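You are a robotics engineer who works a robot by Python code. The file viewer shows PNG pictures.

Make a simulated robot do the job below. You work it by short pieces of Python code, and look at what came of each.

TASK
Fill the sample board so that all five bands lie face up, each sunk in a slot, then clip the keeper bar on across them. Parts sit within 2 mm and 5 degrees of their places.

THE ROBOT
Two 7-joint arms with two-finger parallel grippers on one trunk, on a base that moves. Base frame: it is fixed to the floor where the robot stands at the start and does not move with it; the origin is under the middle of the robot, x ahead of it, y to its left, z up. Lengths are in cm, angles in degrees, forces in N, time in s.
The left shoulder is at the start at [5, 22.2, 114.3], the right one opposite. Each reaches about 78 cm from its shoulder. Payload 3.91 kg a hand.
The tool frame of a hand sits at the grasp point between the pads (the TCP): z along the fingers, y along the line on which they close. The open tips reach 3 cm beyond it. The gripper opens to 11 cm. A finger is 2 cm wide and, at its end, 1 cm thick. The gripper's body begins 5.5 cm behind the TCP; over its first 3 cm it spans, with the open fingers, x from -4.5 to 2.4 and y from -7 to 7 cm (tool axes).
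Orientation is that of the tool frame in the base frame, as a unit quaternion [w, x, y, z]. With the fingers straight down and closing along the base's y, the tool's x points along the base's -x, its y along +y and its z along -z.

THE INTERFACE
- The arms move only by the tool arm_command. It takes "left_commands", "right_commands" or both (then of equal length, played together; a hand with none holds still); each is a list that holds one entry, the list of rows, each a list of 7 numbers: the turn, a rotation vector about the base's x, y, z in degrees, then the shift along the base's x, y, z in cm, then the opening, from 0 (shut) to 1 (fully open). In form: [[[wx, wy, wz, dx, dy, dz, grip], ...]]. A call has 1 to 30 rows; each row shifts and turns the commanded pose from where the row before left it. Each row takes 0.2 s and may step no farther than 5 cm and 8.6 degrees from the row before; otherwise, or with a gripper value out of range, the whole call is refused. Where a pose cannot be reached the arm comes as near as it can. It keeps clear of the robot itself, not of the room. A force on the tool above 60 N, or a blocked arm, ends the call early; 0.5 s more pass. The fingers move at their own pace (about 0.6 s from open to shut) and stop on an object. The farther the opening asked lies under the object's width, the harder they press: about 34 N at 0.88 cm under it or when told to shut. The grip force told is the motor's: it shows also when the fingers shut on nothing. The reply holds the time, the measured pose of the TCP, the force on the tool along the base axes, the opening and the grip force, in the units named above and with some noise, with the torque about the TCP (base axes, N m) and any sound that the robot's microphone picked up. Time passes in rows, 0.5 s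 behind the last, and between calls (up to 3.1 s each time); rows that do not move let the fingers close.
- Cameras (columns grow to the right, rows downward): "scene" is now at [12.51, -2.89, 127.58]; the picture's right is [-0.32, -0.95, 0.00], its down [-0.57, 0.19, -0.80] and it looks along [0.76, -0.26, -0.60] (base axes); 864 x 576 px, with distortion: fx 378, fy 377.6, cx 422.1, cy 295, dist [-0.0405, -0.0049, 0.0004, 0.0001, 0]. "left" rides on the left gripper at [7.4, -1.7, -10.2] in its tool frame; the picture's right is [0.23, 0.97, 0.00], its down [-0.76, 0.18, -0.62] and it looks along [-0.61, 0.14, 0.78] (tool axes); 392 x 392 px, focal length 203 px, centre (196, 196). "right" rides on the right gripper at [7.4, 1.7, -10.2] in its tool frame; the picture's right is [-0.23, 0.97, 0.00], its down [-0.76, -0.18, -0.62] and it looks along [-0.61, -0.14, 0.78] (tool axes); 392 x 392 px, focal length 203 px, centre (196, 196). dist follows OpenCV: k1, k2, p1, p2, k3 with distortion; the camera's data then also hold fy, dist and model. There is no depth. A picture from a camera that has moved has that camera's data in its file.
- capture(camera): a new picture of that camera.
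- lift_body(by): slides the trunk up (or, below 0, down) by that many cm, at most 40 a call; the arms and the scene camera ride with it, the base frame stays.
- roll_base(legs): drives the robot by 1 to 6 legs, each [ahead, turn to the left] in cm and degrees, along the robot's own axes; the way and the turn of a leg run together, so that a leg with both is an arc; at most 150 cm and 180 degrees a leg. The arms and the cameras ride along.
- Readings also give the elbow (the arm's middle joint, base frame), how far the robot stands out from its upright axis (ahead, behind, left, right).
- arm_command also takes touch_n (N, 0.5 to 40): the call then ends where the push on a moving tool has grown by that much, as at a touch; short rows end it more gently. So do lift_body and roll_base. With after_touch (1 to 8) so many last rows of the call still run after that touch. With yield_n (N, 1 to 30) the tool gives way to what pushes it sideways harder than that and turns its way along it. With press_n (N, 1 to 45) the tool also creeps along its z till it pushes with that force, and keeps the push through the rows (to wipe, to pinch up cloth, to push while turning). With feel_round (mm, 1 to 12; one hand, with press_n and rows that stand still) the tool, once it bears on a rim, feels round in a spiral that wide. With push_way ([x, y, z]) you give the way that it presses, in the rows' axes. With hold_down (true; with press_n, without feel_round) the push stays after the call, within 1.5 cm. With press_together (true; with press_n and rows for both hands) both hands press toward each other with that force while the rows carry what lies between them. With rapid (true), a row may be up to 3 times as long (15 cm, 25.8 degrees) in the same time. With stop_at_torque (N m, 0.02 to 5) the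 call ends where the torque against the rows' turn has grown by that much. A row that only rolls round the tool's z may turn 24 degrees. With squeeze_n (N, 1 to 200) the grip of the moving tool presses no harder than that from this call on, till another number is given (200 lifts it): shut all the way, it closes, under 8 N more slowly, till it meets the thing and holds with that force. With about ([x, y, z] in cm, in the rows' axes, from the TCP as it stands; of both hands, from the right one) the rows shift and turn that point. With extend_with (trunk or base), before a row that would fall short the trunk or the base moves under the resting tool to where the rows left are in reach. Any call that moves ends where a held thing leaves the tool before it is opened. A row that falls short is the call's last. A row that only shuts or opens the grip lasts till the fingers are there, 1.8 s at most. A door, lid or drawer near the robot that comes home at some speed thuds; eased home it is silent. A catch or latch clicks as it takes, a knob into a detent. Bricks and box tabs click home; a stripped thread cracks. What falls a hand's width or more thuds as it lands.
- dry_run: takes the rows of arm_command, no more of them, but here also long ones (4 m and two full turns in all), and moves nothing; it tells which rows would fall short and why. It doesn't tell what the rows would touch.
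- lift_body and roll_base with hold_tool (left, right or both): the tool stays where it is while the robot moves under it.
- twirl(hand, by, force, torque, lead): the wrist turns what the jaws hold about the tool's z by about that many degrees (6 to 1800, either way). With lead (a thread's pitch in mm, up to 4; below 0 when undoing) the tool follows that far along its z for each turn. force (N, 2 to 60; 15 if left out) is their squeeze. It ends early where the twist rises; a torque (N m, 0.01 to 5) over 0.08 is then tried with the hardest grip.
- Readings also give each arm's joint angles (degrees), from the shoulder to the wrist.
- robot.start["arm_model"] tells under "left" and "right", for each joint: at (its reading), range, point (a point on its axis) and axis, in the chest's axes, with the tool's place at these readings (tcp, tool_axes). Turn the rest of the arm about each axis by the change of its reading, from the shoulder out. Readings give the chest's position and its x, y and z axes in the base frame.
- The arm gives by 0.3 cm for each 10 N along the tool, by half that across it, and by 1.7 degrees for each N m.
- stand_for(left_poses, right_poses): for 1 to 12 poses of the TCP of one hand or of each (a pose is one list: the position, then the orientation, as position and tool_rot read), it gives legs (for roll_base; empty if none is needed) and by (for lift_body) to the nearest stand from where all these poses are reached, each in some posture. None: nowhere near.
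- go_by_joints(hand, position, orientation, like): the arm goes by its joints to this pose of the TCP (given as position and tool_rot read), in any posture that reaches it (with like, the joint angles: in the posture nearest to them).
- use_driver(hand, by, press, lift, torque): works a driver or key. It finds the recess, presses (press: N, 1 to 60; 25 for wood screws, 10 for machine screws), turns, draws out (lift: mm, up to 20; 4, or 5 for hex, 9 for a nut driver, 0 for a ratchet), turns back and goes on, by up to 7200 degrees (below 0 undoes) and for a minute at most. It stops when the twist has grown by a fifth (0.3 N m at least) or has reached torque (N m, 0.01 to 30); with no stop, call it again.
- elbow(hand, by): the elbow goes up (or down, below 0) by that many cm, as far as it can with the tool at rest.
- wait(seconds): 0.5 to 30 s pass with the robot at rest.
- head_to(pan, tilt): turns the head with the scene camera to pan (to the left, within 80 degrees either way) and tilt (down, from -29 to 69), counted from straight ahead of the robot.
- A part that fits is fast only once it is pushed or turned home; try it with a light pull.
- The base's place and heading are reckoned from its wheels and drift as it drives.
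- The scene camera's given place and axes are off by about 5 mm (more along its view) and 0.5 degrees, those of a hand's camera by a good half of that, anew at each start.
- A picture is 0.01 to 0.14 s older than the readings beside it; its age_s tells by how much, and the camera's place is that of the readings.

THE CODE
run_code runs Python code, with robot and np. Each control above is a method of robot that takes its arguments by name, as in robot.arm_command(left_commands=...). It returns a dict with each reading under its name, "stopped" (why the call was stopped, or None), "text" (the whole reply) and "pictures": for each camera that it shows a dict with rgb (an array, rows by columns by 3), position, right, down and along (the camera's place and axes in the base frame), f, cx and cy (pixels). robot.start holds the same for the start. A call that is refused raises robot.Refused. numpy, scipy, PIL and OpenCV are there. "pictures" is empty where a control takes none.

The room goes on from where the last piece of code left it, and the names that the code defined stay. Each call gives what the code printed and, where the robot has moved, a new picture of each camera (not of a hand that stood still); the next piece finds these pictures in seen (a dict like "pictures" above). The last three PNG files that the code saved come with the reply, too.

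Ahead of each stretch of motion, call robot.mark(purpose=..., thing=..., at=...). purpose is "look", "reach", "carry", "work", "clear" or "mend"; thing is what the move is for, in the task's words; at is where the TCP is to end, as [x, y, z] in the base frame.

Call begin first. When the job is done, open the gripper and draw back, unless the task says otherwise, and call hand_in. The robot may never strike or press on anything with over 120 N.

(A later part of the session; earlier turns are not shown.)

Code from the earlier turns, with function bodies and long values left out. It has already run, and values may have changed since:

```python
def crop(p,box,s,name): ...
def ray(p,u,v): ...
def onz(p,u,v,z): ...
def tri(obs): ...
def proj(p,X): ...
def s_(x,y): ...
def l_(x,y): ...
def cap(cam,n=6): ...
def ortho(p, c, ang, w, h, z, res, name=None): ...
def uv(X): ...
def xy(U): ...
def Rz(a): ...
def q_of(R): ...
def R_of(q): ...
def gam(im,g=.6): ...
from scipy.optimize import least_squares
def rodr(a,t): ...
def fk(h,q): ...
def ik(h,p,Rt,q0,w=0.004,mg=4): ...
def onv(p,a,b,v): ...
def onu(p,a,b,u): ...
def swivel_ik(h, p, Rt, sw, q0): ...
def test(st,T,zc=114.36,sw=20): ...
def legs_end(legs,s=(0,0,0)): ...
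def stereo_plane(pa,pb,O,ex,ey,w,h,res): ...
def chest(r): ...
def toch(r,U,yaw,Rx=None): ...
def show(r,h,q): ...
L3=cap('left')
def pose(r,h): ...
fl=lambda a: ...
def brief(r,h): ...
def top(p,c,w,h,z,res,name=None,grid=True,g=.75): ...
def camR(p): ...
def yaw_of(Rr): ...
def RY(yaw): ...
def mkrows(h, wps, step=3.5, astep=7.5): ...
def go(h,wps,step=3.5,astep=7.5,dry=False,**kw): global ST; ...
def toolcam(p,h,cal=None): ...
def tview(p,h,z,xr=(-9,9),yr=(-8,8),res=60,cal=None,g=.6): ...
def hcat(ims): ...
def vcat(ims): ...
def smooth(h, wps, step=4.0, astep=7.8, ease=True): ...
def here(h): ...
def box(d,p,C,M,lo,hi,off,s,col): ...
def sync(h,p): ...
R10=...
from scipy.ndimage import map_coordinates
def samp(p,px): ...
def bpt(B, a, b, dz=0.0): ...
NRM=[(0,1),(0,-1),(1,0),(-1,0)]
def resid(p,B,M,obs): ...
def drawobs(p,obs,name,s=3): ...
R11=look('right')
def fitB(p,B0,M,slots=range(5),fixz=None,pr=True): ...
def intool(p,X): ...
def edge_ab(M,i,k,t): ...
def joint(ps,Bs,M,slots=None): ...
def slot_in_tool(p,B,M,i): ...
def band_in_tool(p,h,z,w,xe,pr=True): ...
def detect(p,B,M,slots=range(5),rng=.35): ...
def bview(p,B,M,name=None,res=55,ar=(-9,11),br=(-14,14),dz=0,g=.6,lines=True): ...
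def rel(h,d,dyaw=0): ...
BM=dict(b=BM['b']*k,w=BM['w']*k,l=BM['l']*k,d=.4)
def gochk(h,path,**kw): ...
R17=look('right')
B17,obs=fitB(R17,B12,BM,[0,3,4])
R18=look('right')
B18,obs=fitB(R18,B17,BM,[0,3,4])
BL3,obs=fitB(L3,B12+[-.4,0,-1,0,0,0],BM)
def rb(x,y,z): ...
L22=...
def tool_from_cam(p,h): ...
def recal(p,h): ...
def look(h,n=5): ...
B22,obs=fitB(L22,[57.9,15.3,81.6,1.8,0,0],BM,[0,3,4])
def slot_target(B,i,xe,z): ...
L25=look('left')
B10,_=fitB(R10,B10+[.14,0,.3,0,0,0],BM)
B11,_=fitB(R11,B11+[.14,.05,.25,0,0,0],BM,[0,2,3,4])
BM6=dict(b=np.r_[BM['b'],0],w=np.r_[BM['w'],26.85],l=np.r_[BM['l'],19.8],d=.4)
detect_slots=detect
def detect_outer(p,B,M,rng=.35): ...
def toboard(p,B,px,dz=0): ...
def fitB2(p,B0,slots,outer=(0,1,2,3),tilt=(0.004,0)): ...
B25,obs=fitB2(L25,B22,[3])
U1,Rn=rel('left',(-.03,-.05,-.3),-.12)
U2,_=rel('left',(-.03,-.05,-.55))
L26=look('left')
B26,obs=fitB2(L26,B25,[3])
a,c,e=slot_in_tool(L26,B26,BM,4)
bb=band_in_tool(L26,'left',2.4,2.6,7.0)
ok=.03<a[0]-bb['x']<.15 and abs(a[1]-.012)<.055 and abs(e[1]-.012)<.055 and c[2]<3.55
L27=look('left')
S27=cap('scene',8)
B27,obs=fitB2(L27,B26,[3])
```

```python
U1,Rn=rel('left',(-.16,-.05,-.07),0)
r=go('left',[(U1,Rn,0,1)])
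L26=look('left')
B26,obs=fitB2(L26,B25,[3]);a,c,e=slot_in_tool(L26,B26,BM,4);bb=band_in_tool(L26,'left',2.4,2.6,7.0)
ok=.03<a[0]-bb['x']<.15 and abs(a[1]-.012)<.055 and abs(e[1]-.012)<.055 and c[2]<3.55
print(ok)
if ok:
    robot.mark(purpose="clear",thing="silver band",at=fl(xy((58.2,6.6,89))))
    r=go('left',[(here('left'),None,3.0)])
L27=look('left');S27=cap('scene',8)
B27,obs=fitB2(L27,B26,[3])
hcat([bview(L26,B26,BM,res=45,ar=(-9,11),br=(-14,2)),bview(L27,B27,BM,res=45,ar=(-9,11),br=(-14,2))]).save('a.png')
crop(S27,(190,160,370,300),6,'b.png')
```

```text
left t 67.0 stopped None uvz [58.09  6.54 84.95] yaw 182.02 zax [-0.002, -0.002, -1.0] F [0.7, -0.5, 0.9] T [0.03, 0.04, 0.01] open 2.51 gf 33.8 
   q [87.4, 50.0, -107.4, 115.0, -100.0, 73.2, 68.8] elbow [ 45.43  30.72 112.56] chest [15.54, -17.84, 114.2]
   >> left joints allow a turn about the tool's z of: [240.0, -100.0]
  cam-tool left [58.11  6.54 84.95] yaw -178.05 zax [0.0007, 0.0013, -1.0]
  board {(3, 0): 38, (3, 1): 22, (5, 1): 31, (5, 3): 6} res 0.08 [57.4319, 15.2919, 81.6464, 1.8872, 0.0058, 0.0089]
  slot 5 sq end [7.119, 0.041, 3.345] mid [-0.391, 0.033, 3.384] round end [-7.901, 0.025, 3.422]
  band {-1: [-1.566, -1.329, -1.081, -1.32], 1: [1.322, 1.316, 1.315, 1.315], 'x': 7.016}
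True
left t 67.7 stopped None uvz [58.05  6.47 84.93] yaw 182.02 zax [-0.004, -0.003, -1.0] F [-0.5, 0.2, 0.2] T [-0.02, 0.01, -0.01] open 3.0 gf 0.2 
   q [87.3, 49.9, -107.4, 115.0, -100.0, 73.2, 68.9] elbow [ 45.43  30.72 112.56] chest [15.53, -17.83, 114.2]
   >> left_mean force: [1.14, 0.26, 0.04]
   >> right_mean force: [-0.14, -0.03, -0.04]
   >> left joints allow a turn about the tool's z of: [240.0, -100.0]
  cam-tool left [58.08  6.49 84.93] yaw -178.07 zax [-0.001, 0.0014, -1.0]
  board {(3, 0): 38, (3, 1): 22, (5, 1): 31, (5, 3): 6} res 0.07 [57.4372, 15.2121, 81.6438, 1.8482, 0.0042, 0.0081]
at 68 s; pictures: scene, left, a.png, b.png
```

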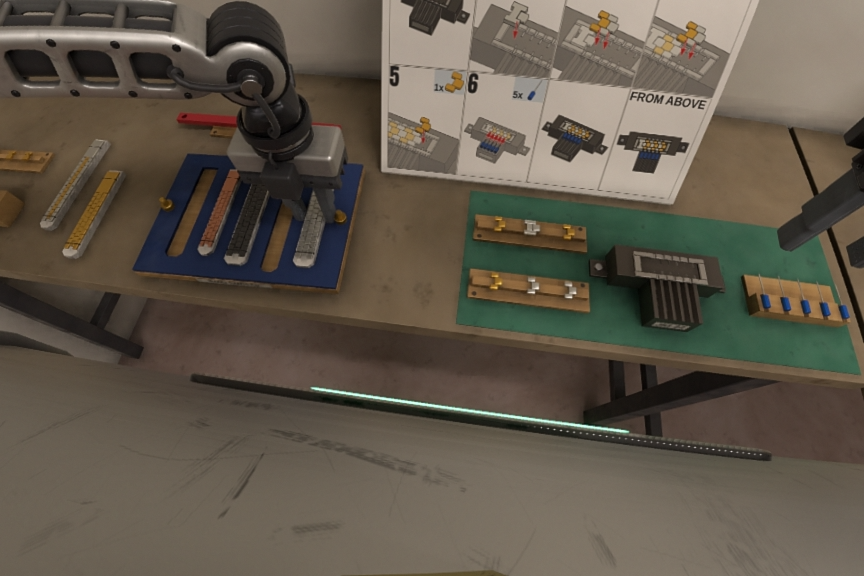

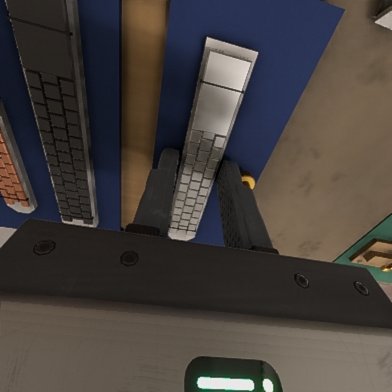

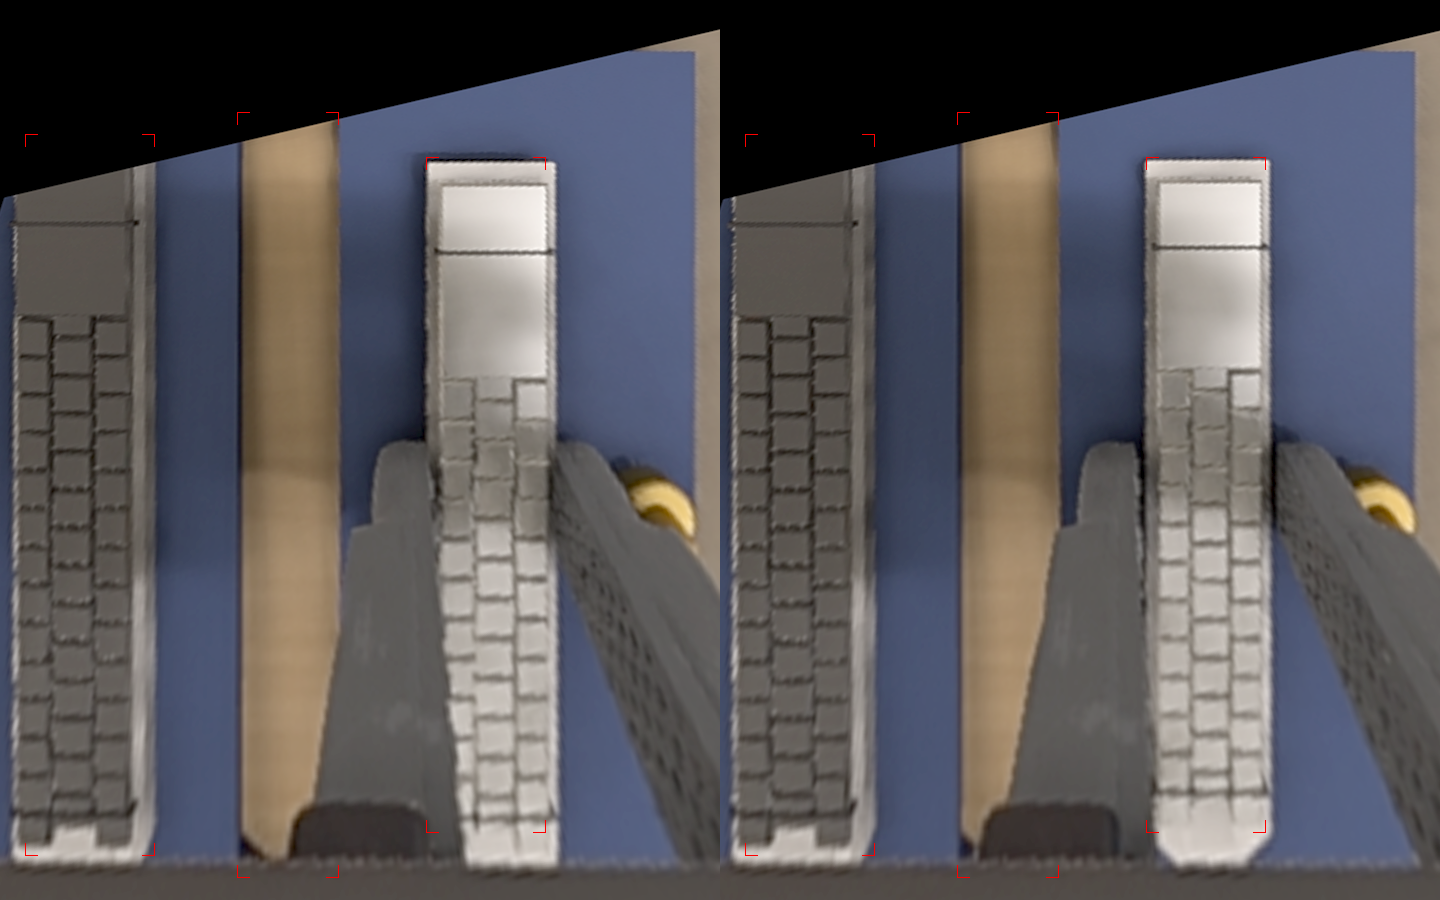

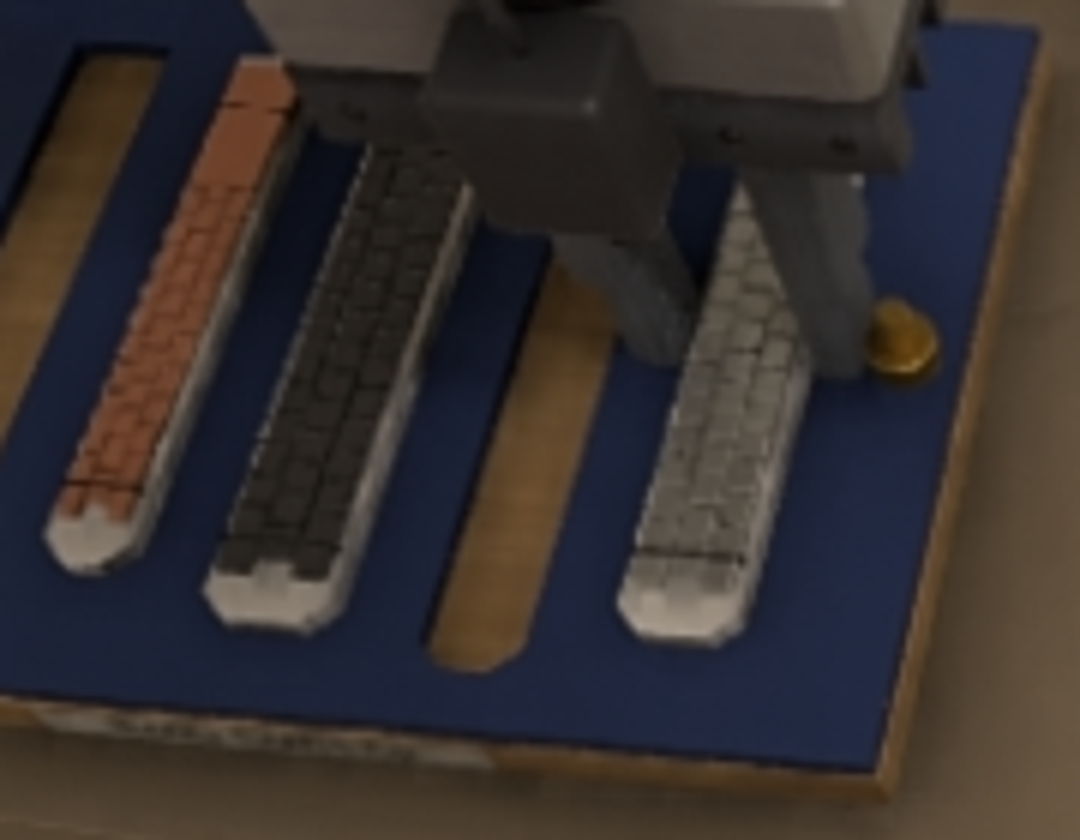

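```python
sync('left',L27)
robot.mark(purpose="reach",thing="two-tone band",at=fl(xy((61.8,46.0,83.2))))
h0=here('left')
path=smooth('left',[(h0,181.9,3.0),(h0+[0,.12,2.6],181.9,3.0),((58.5,13,90),181.5,3.4),((61,38,90),179.6,4.3),((61.8,45.8,86.3),179.2,4.3),((61.8,46.0,84),179.2,4.3)],step=3.8)+[((61.8,46.0,83.22),179.2,4.3,2)]
print([w[0].round(2).tolist() for w in path[:3]])
path=[(h0+[0,.08,1.0],181.9,3.0),(h0+[0,.2,3.0],181.9,3.0)]+smooth('left',[(h0+[0,.2,3.0],181.9,3.0),((58.5,13,90),181.5,3.4),((61,38,90),179.6,4.3),((61.8,45.7,86.3),179.2,4.3)],step=4.2,ease=False)+[((61.8,46.0,84),179.2,4.3),((61.8,46.0,83.22),179.2,4.3,2)]
r=gochk('left',path)
L28=look('left')
tview(L28,'left',2.4,(-7,9),(-7,7),60).save('a.png')
```

```text
[[58.06, 6.53, 86.71], [58.2, 8.7, 89.13], [58.43, 12.14, 89.95]]
left t 71.1 stopped None uvz [61.82 45.84 82.99] yaw 179.36 zax [-0.002, -0.0, -1.0] F [0.8, 0.4, 0.5] T [-0.04, 0.0, 0.04] open 4.15 gf 0.1 
   q [82.7, 70.9, -107.1, 57.4, -78.6, 68.7, -15.8] elbow [ 36.46  37.19 112.21] chest [15.45, -17.76, 114.27]
   >> left joints allow a turn about the tool's z of: [150.0, -190.0]
  cam-tool left [61.81 45.92 83.04] yaw 179.39 zax [-0.0014, 0.0009, -1.0]
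at 71 s; pictures: scene, left, a.png
```

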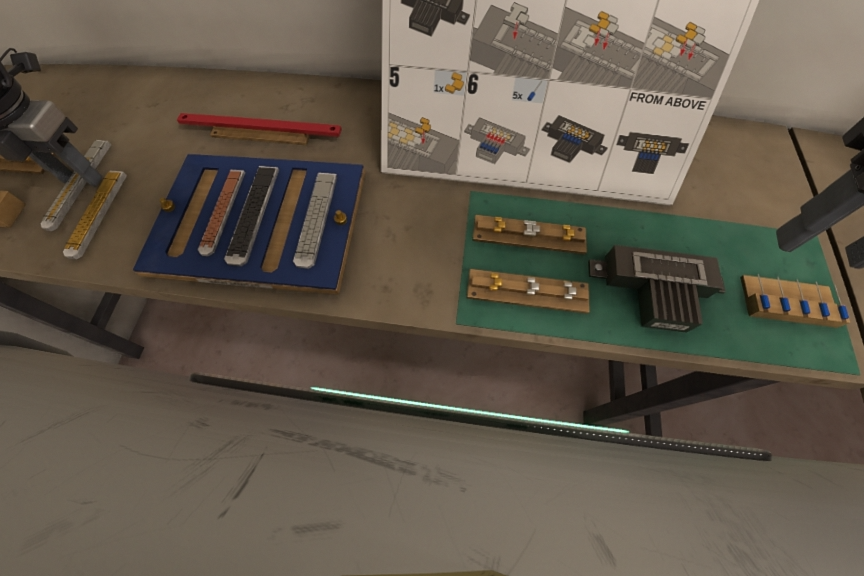

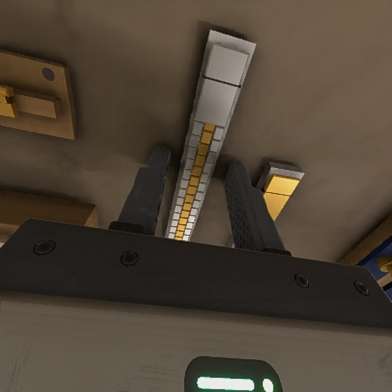

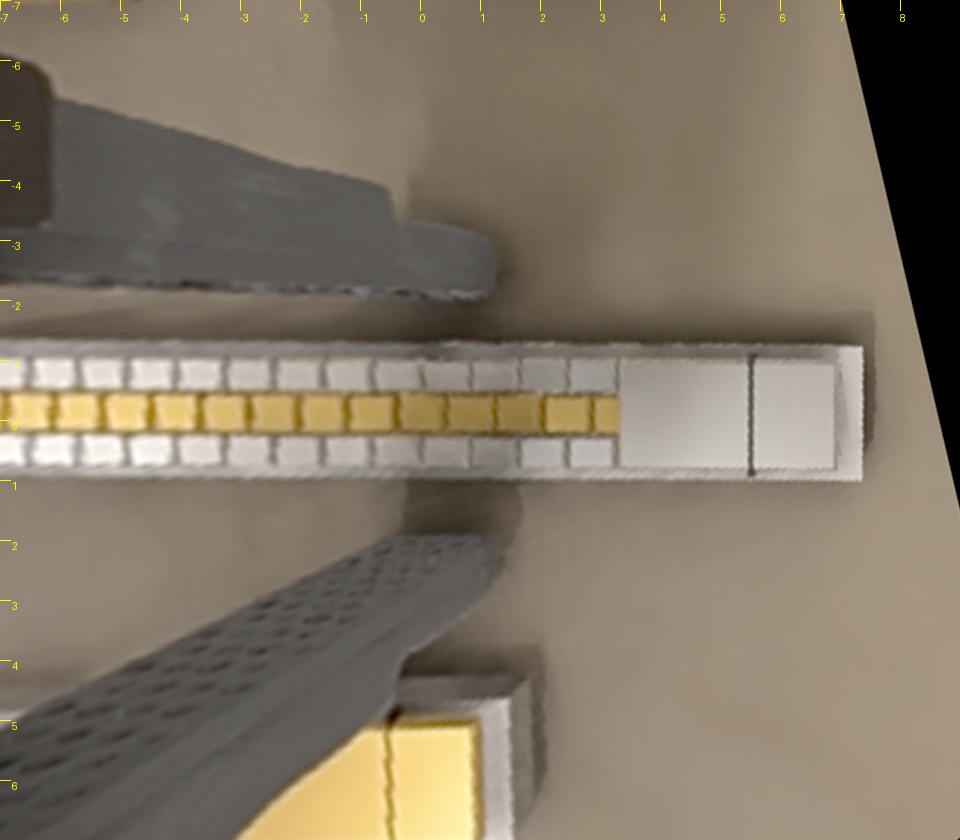

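```python
r=go('left',[(here('left'),None,0)])
L29=look('left');bb=band_in_tool(L29,'left',2.28,2.2,7.38)
Bn=np.array([57.43,15.22,81.6,1.9,0.004,0.004])
Ut=slot_target(Bn,3,bb['x'],85.3);yb=180+Bn[3]
robot.mark(purpose="carry",thing="two-tone band",at=fl(xy((Ut[0],Ut[1],84.9))))
h0=here('left')
path=smooth('left',[(h0,179.2,0),(h0+[0,-.6,3.6],179.3,0),((61,38,89),180,0),((59,17,89),yb-.2,0),(Ut+[0,.1,1.2],yb,0)],step=3.5)+[(Ut,yb,0)]
r=gochk('left',path)
L30=look('left')
B30,obs=fitB2(L30,Bn,[0]);slot_in_tool(L30,B30,BM,3);bb=band_in_tool(L30,'left',2.28,2.2,7.38)
bview(L30,B30,BM,'a.png',res=48,ar=(-10.5,11),br=(-15,12));
```

```text
left t 71.7 stopped None uvz [61.8  45.88 82.98] yaw 179.36 zax [-0.002, -0.0, -1.0] F [-0.4, 0.6, 0.3] T [0.01, 0.01, 0.01] open 2.14 gf 33.7 
   q [82.7, 70.9, -107.1, 57.4, -78.6, 68.7, -15.8] elbow [ 36.46  37.19 112.21] chest [15.45, -17.76, 114.27]
   >> left_mean force: [0.03, 0.31, -0.15]
   >> right_mean force: [0.24, -0.04, 0.12]
   >> left joints allow a turn about the tool's z of: [150.0, -190.0]
  cam-tool left [61.8  45.96 83.03] yaw 179.41 zax [-0.0007, 0.0011, -1.0]
  band {-1: [-0.953, -1.119, -0.832, -1.056], 1: [0.862, 1.143, 1.163, 1.188], 'x': 7.384}
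left t 74.9 stopped None uvz [58.49 10.73 85.33] yaw 181.55 zax [-0.001, -0.004, -1.0] F [-0.1, -0.5, -1.0] T [0.01, -0.01, 0.02] open 2.14 gf 33.8 
   q [88.8, 57.0, -108.6, 114.6, -99.0, 72.4, 60.7] elbow [ 42.57  33.41 113.21] chest [15.47, -17.87, 114.24]
   >> left joints allow a turn about the tool's z of: [230.0, -110.0]
  cam-tool left [58.52 10.79 85.33] yaw -178.42 zax [0.0004, -0.0028, -1.0]
  board {(0, 0): 6, (0, 1): 23, (0, 3): 11, (5, 1): 46, (5, 3): 5} res 0.06 [57.3061, 15.1658, 81.6667, 1.9555, 0.0047, -0.0043]
  slot 4 sq end [7.431, -0.074, 3.609] mid [-1.06, -0.019, 3.647] round end [-9.552, 0.036, 3.684]
  band {-1: [-0.965, -1.119, -1.113, -1.071], 1: [1.08, 1.146, 1.165, 1.188], 'x': 7.391}
at 75 s; pictures: scene, left, a.png
```

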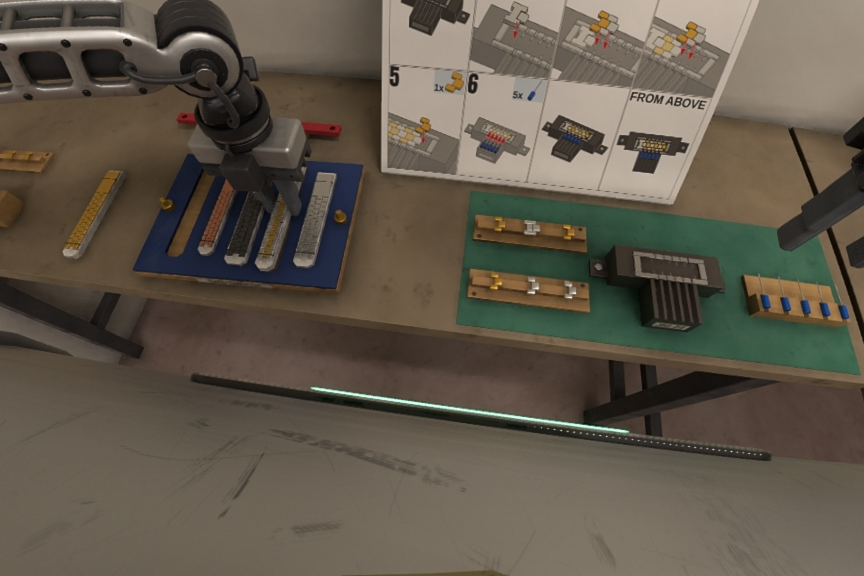

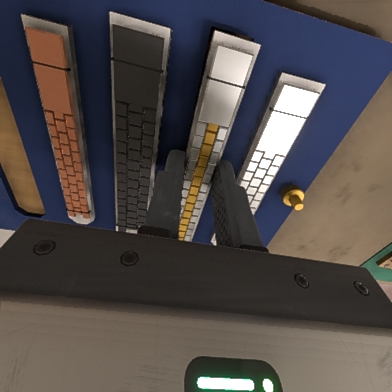

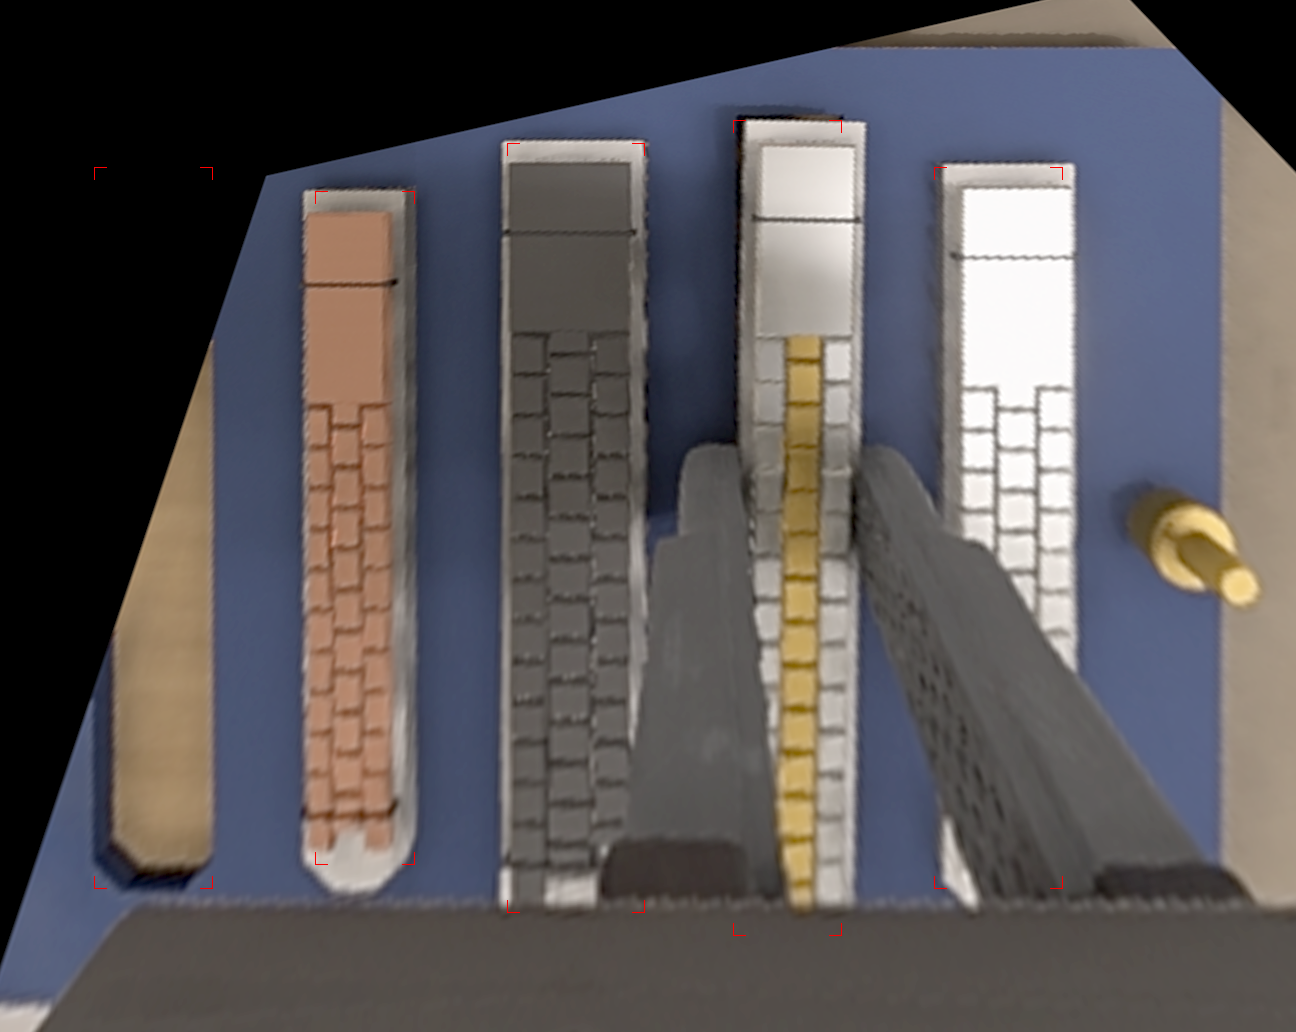

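```python
detect_outer0=detect_outer
def detect_outer(p,B,M,rng=.35):
    obs=[o for o in detect_outer0(p,B,M,rng) if o[1]!=2];H,W=p['rgb'].shape[:2];ss=np.linspace(-rng,rng,57)
    for t in np.arange(-13.1,13.2,.2):
        a,b=edge_ab(M,5,2,t);px=proj(p,bpt(B,a+ss,b))
        if px.min()<0 or px[:,0].max()>W-1 or px[:,1].max()>H-1: continue
        v=samp(p,px);ins=v[:4].mean(0);out=v[-3:].mean(0)
        if not(ins[2]>1.5*ins[0] and out[0]>1.1*out[2]):continue
        f=v[:,0]-v[:,2]*ins[0]/ins[2];th=.5*np.median(f[-12:]) if f.max()<1.6*np.median(f[-12:]) else .4*f.max()
        j=np.argmax(f>th)
        if j>0: w=(th-f[j-1])/(f[j]-f[j-1]);obs.append((5,2,t,False,px[j-1]*(1-w)+px[j]*w))
    return obs
for n,p,b in (('R10',R10,B10),('R11',R11,B11),('R17',R17,B17),('R18',R18,B18),('L22',L22,B22),('L30',L30,B30)):
    obs=detect_outer(p,b,BM6);print(n,[(k,sum(o[1]==k for o in obs),round(float(np.median([toboard(p,b,o[4])[int(k<2)] for o in obs if o[1]==k])),3)) for k in (2,) if any(o[1]==k for o in obs)])
BM6['l'][5]=19.76
B30,obs=fitB2(L30,Bn,[0]);slot_in_tool(L30,B30,BM,3)
bview(L30,B30,BM,'a.png',res=110,ar=(3,11),br=(-10.5,2),g=.5);
```

```text
R10 [(2, 41, 9.864)]
R11 [(2, 17, 9.906)]
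R17 [(2, 30, 9.905)]
R18 [(2, 30, 9.871)]
L22 [(2, 33, 9.981)]
L30 [(2, 29, 9.998)]
  board {(0, 0): 7, (0, 1): 23, (0, 3): 11, (5, 1): 45, (5, 3): 4, (5, 2): 28} res 0.13 [57.4028, 15.1272, 81.6907, 2.1381, 0.0074, 0.0008]
  slot 4 sq end [7.541, -0.06, 3.585] mid [-0.951, 0.022, 3.645] round end [-9.442, 0.104, 3.706]
at 75 s; pictures: a.png
```

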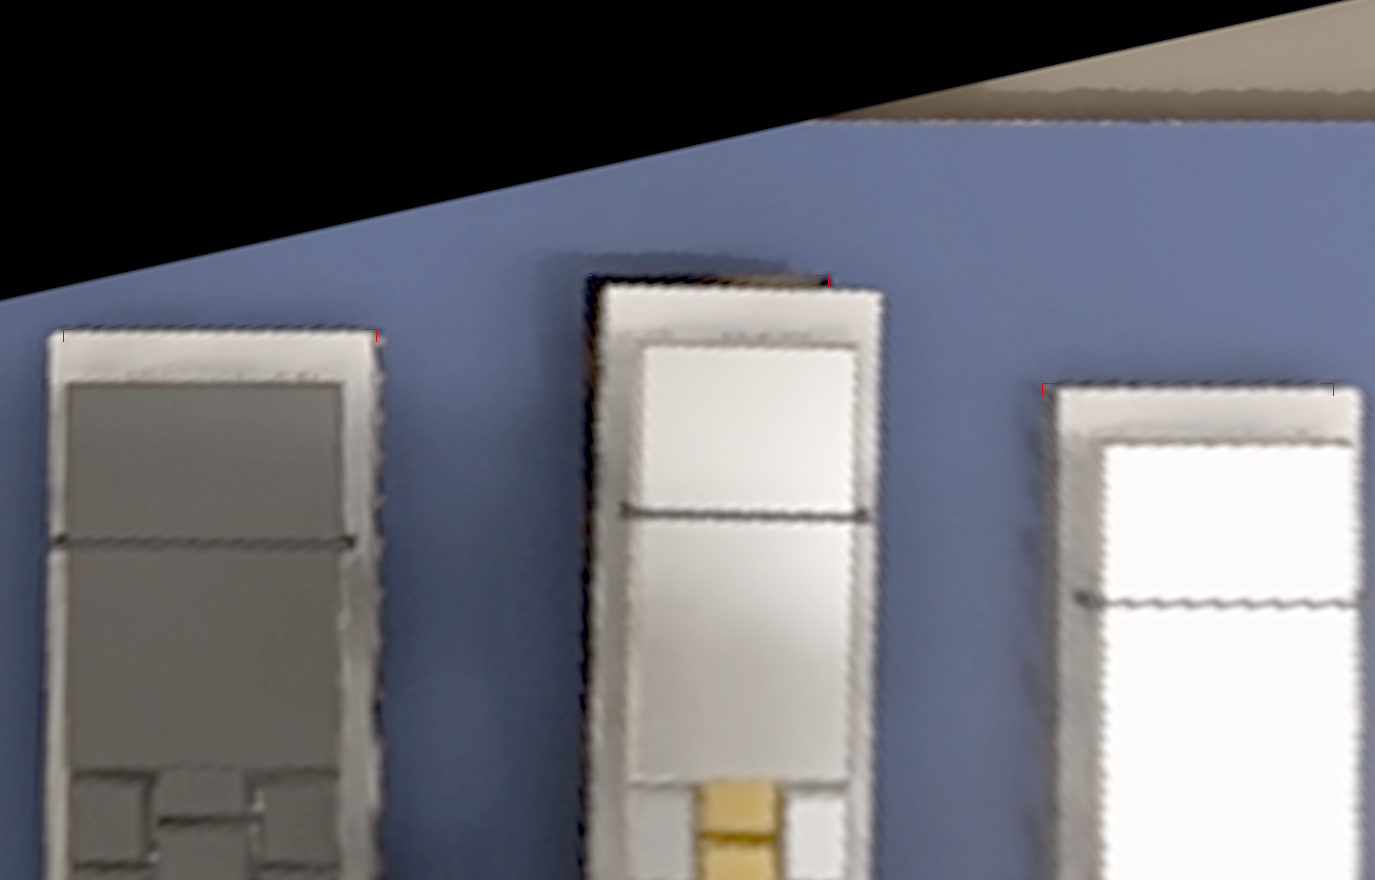

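```python
U1,Rn=rel('left',(.04,.035,-.3),1.0)
r=go('left',[(U1,Rn,0,2)],touch_n=3)
def check(p,B0,slots,i,z,w,xe):
    B,obs=fitB2(p,B0,slots);a,c,e=slot_in_tool(p,B,BM,i)
    Bq,_=fitB2(p,B0,slots,outer=(0,1,3));a2,c2,e2=slot_in_tool(p,Bq,BM,i)
    bb=band_in_tool(p,'left',z,w,xe)
    k=np.polyfit([-4,2.5,4.5,xe-.8],np.array(bb[1])-w/2,1)
    gap=a[0]-bb['x'];ya=(a[1]+a2[1])/2-np.polyval(k,a[0]);ye=(e[1]+e2[1])/2-np.polyval(k,e[0])
    print('  gap %.3f  y sq %.3f  y round %.3f  z %.2f'%(gap,ya,ye,c[2]));return B,gap,ya,ye,c[2]
L31=look('left')
B31,gap,ya,ye,zz=check(L31,B30,[0],3,2.28,2.2,7.38)
ok=.03<gap<.16 and abs(ya)<.055 and abs(ye)<.055 and zz<3.5
print(ok)
if ok:
    robot.mark(purpose="clear",thing="two-tone band",at=fl(xy((58.5,10.8,89))))
    r=go('left',[(here('left'),None,2.8)])
L32=look('left');S32=cap('scene',8)
B32,obs=fitB2(L32,B31,[0])
hcat([bview(L31,B31,BM,res=45,ar=(-9,11),br=(-12,3)),bview(L32,B32,BM,res=45,ar=(-9,11),br=(-12,3))]).save('a.png')
crop(S32,(190,160,370,300),6,'b.png')
```

```text
left t 75.7 stopped None uvz [58.52 10.95 84.97] yaw 182.83 zax [0.001, -0.004, -1.0] F [0.7, 0.3, -0.6] T [0.01, 0.01, 0.02] open 2.14 gf 33.8 
   q [88.4, 57.1, -108.6, 114.4, -99.2, 72.1, 61.7] elbow [ 43.1   33.39 113.07] chest [15.46, -17.87, 114.24]
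   >> left joints allow a turn about the tool's z of: [230.0, -110.0]
  cam-tool left [58.51 10.87 84.94] yaw -177.16 zax [0.0001, -0.0018, -1.0]
  board {(0, 0): 4, (0, 1): 22, (0, 3): 11, (5, 1): 42, (5, 3): 5, (5, 2): 25} res 0.09 [57.4904, 15.0706, 81.6187, 2.105, 0.0069, 0.0078]
  slot 4 sq end [7.627, 0.261, 3.301] mid [-0.864, 0.151, 3.359] round end [-9.355, 0.041, 3.418]
  board {(0, 0): 5, (0, 1): 22, (0, 3): 11, (5, 1): 43, (5, 3): 5} res 0.05 [57.3467, 15.1316, 81.5872, 2.0249, 0.0061, 0.0002]
  slot 4 sq end [7.48, 0.204, 3.305] mid [-1.011, 0.083, 3.357] round end [-9.502, -0.039, 3.409]
  band {-1: [-0.958, -1.094, -1.093, -1.057], 1: [1.081, 1.144, 1.163, 1.185], 'x': 7.391}
  gap 0.236  y sq 0.138  y round 0.073  z 3.36
False
  cam-tool left [58.51 10.87 84.94] yaw -177.16 zax [0.0001, -0.0018, -1.0]
  board {(0, 0): 4, (0, 1): 22, (0, 3): 11, (5, 1): 43, (5, 3): 5, (5, 2): 25} res 0.07 [57.5434, 15.0375, 81.6301, 2.0439, 0.0065, 0.012]
at 76 s; pictures: scene, a.png, b.png
```

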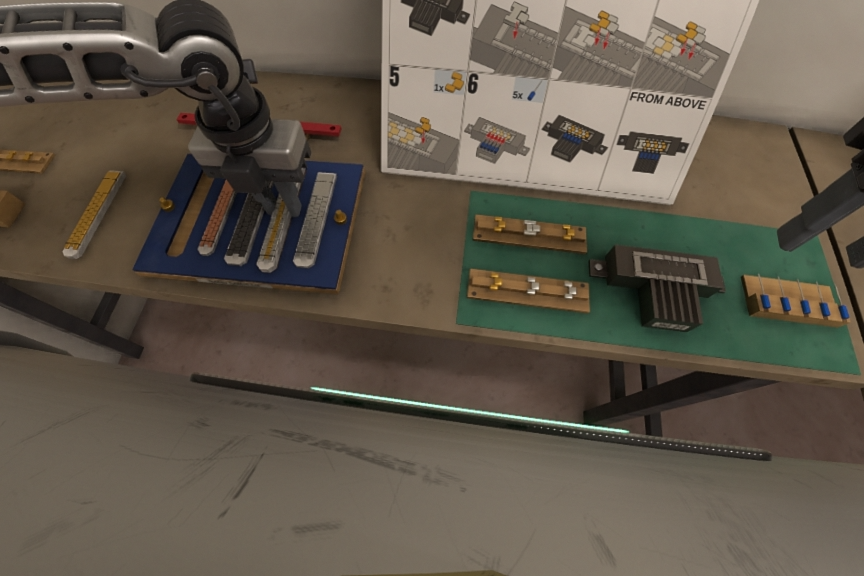

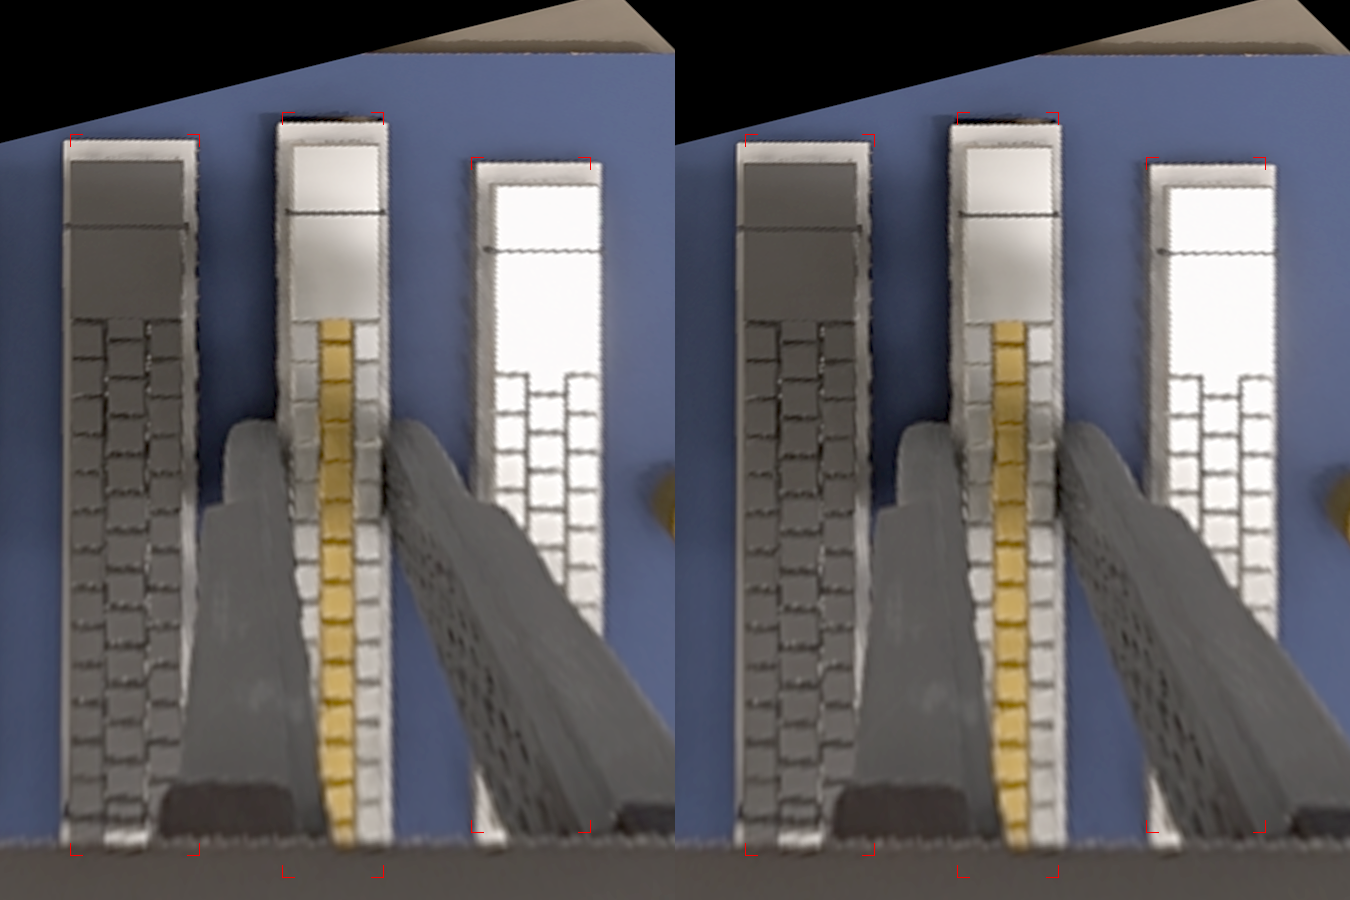

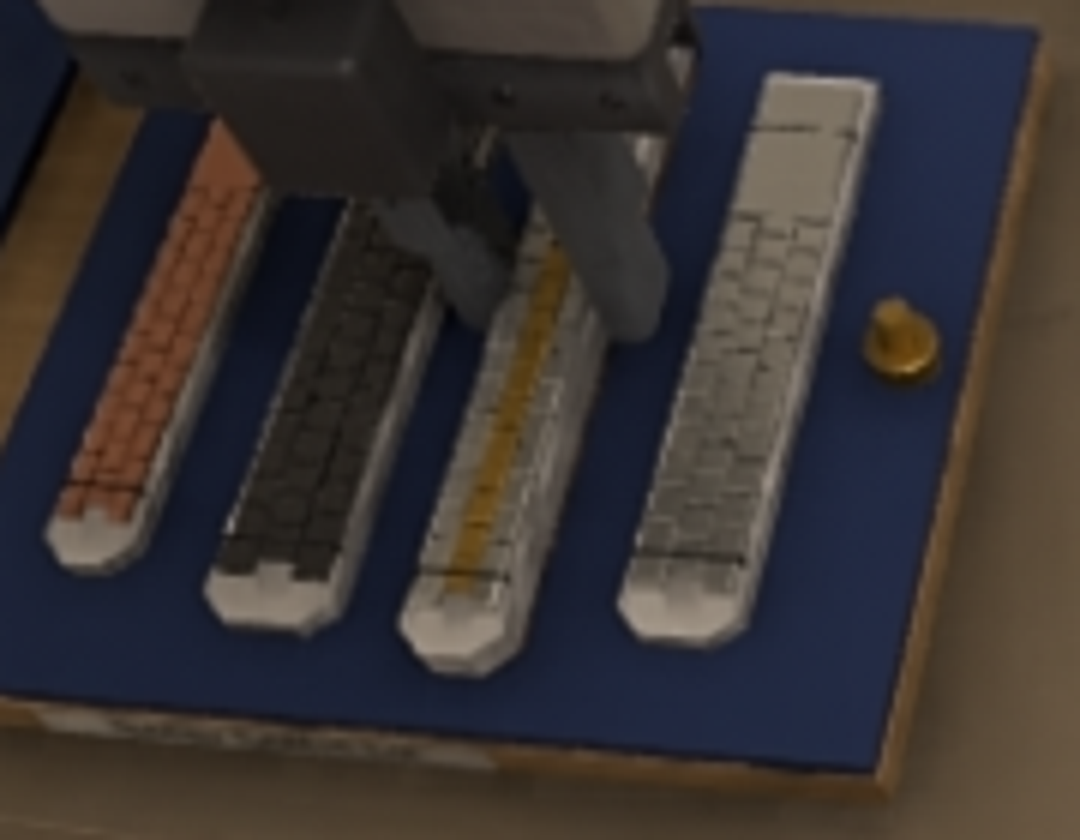

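```python
from scipy.ndimage import gaussian_filter
def track(pref,Bref,p,B0,bands,dz=.5,arange=None):
    # photometric pose from the link pattern of seated bands
    def hp(q):
        g=np.log(q['f32']@[.3,.59,.11]+8);return gaussian_filter(g,.8)-gaussian_filter(g,3)
    I0,I1=hp(pref),hp(p);pts=[]
    for i,a0 in bands:
        A,Bb=np.meshgrid(np.arange(a0,BM['l'][i]/2+.2,.06),BM['b'][i]+np.arange(-BM['w'][i]/2,BM['w'][i]/2,.06));pts.append(np.c_[A.ravel(),Bb.ravel()])
    pts=np.concatenate(pts);px=proj(pref,bpt(Bref,pts[:,0],pts[:,1],dz));p1=proj(p,bpt(B0,pts[:,0],pts[:,1],dz))
    m=(px.min(1)>3)&(px.max(1)<388)&(p1.min(1)>4)&(p1.max(1)<387);pts=pts[m];px=px[m]
    v0=map_coordinates(I0,[px[:,1],px[:,0]],order=1)
    def f(x):
        q=proj(p,bpt(x,pts[:,0],pts[:,1],dz));return map_coordinates(I1,[q[:,1],q[:,0]],order=1)-v0
    s=least_squares(f,np.array(B0,float),loss='soft_l1',f_scale=.05,x_scale=[.1,.1,.1,.5,.01,.01]);print('  track rms %.3f of %.3f'%(s.fun.std(),v0.std()),s.x.round(4).tolist());return s.x
B30r=np.array([57.4028,15.14,81.68,2.03,0.0065,0.0])
B31=track(L30,B30r,L31,B30r+[.02,-.03,-.08,0,0,0],[(1,-5),(2,-2),(4,.8)])
slot_in_tool(L30,B30r,BM,3);slot_in_tool(L31,B31,BM,3)
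vcat([bview(L30,B30r,BM,res=110,ar=(6,10.3),br=(-10.5,2),g=.5),bview(L31,B31,BM,res=110,ar=(6,10.3),br=(-10.5,2),g=.5)]).save('a.png')
```

```text
track rms 0.055 of 0.147 [57.3969, 15.1279, 81.5906, 2.0827, 0.0061, 0.0005]
  slot 4 sq end [7.533, -0.057, 3.6] mid [-0.959, 0.009, 3.652] round end [-9.45, 0.076, 3.705]
  slot 4 sq end [7.534, 0.202, 3.304] mid [-0.957, 0.089, 3.355] round end [-9.448, -0.024, 3.406]
at 76 s; pictures: a.png
```

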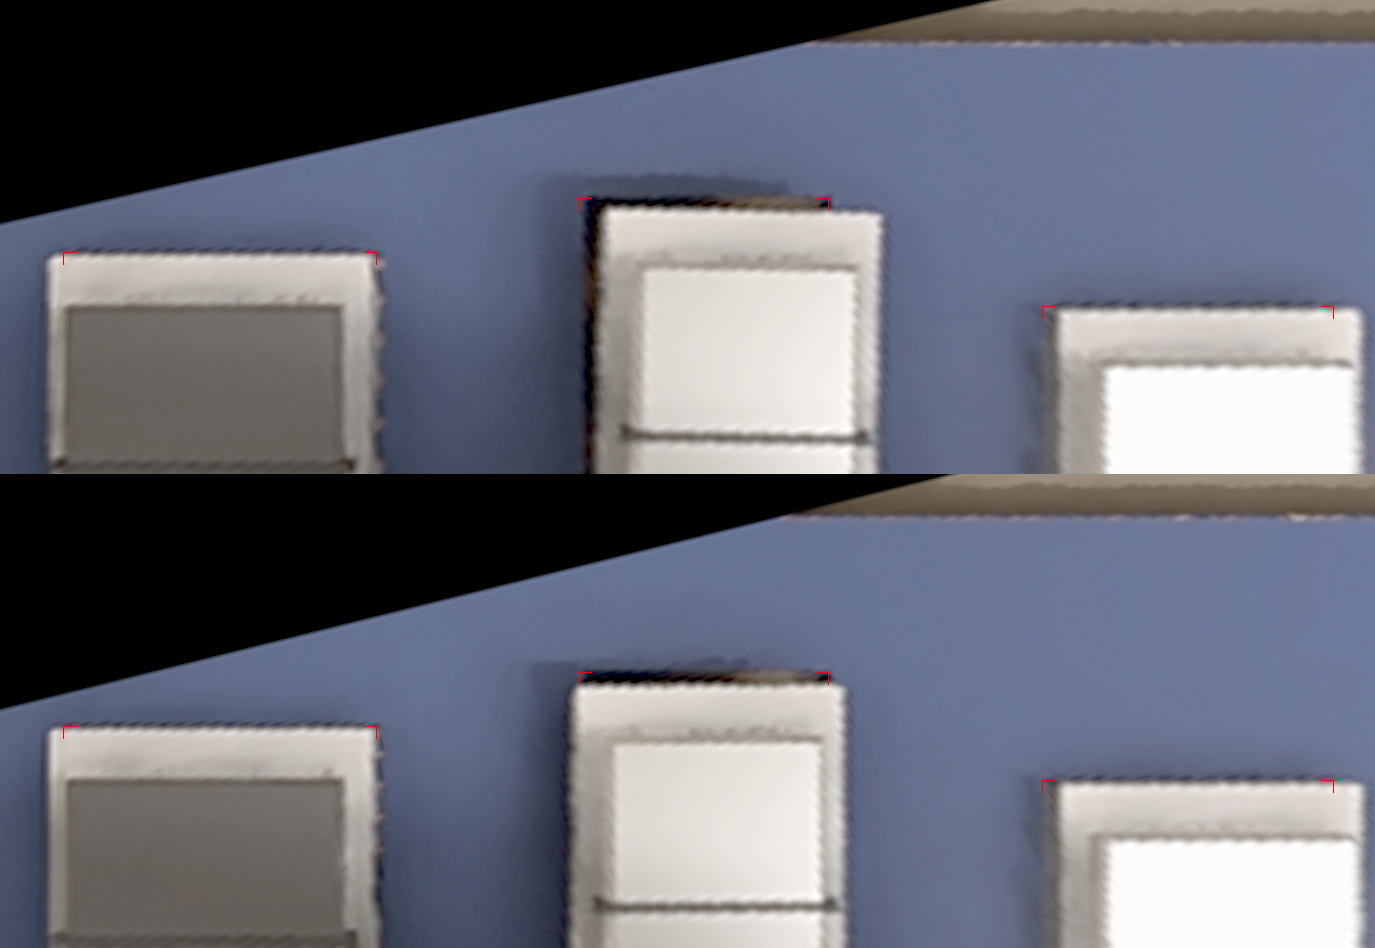

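```python
U1,Rn=rel('left',(.05,-.08,0),-.12)
r=go('left',[(U1,Rn,0,1)])
L32=look('left')
B32=track(L30,B30r,L32,B31,[(1,-5),(2,-2),(4,.8)]);a,c,e=slot_in_tool(L32,B32,BM,3)
gap,ya,ye=a[0]-7.391,a[1]-.097,e[1]+.076;print(gap,ya,ye)
ok=.03<gap<.16 and abs(ya)<.06 and abs(ye)<.06
if ok:
    robot.mark(purpose="clear",thing="two-tone band",at=fl(xy((58.5,10.8,89))))
    r=go('left',[(here('left'),None,2.8)])
L33=look('left');S33=cap('scene',8)
B33=track(L30,B30r,L33,B32,[(1,-5),(2,0),(4,1.2)])
hcat([bview(L32,B32,BM,res=45,ar=(-9,11),br=(-12,3)),bview(L33,B33,BM,res=45,ar=(-9,11),br=(-12,3))]).save('a.png')
crop(S33,(190,160,370,300),6,'b.png')
```

```text
left t 76.0 stopped None uvz [58.49 10.8  85.04] yaw 182.72 zax [-0.002, -0.002, -1.0] F [0.1, 0.1, 0.1] T [0.04, 0.09, -0.01] open 2.14 gf 33.8 
   q [88.4, 56.9, -108.6, 114.3, -99.2, 72.2, 61.9] elbow [ 42.98  33.36 113.03] chest [15.46, -17.88, 114.24]
   >> left joints allow a turn about the tool's z of: [230.0, -110.0]
  cam-tool left [58.34 10.87 84.89] yaw -177.35 zax [-0.0004, -0.0008, -1.0]
  track rms 0.054 of 0.147 [57.2396, 15.2273, 81.5539, 1.939, 0.0062, 0.0015]
  slot 4 sq end [7.541, 0.101, 3.291] mid [-0.95, -0.004, 3.347] round end [-9.442, -0.11, 3.404]
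0.1495905026751405 0.004472453889507524 -0.034098320461097106
left t 76.6 stopped None uvz [58.6  10.87 85.03] yaw 182.72 zax [-0.002, -0.002, -1.0] F [-0.1, 0.5, -0.3] T [-0.05, -0.04, -0.01] open 2.85 gf 0.0 
   q [88.4, 56.7, -108.5, 114.0, -99.1, 72.2, 61.7] elbow [ 42.8   33.22 112.81] chest [15.46, -17.87, 114.24]
   >> left_mean force: [-0.11, -0.06, 0.01]
   >> right_mean force: [0.03, 0.25, -0.21]
   >> left joints allow a turn about the tool's z of: [230.0, -110.0]
  cam-tool left [58.65 10.82 85.  ] yaw -177.24 zax [-0.0014, -0.0005, -1.0]
  track rms 0.053 of 0.146 [57.4205, 15.1714, 81.6607, 2.0395, 0.0058, 0.0017]
at 77 s; pictures: scene, left, a.png, b.png
```

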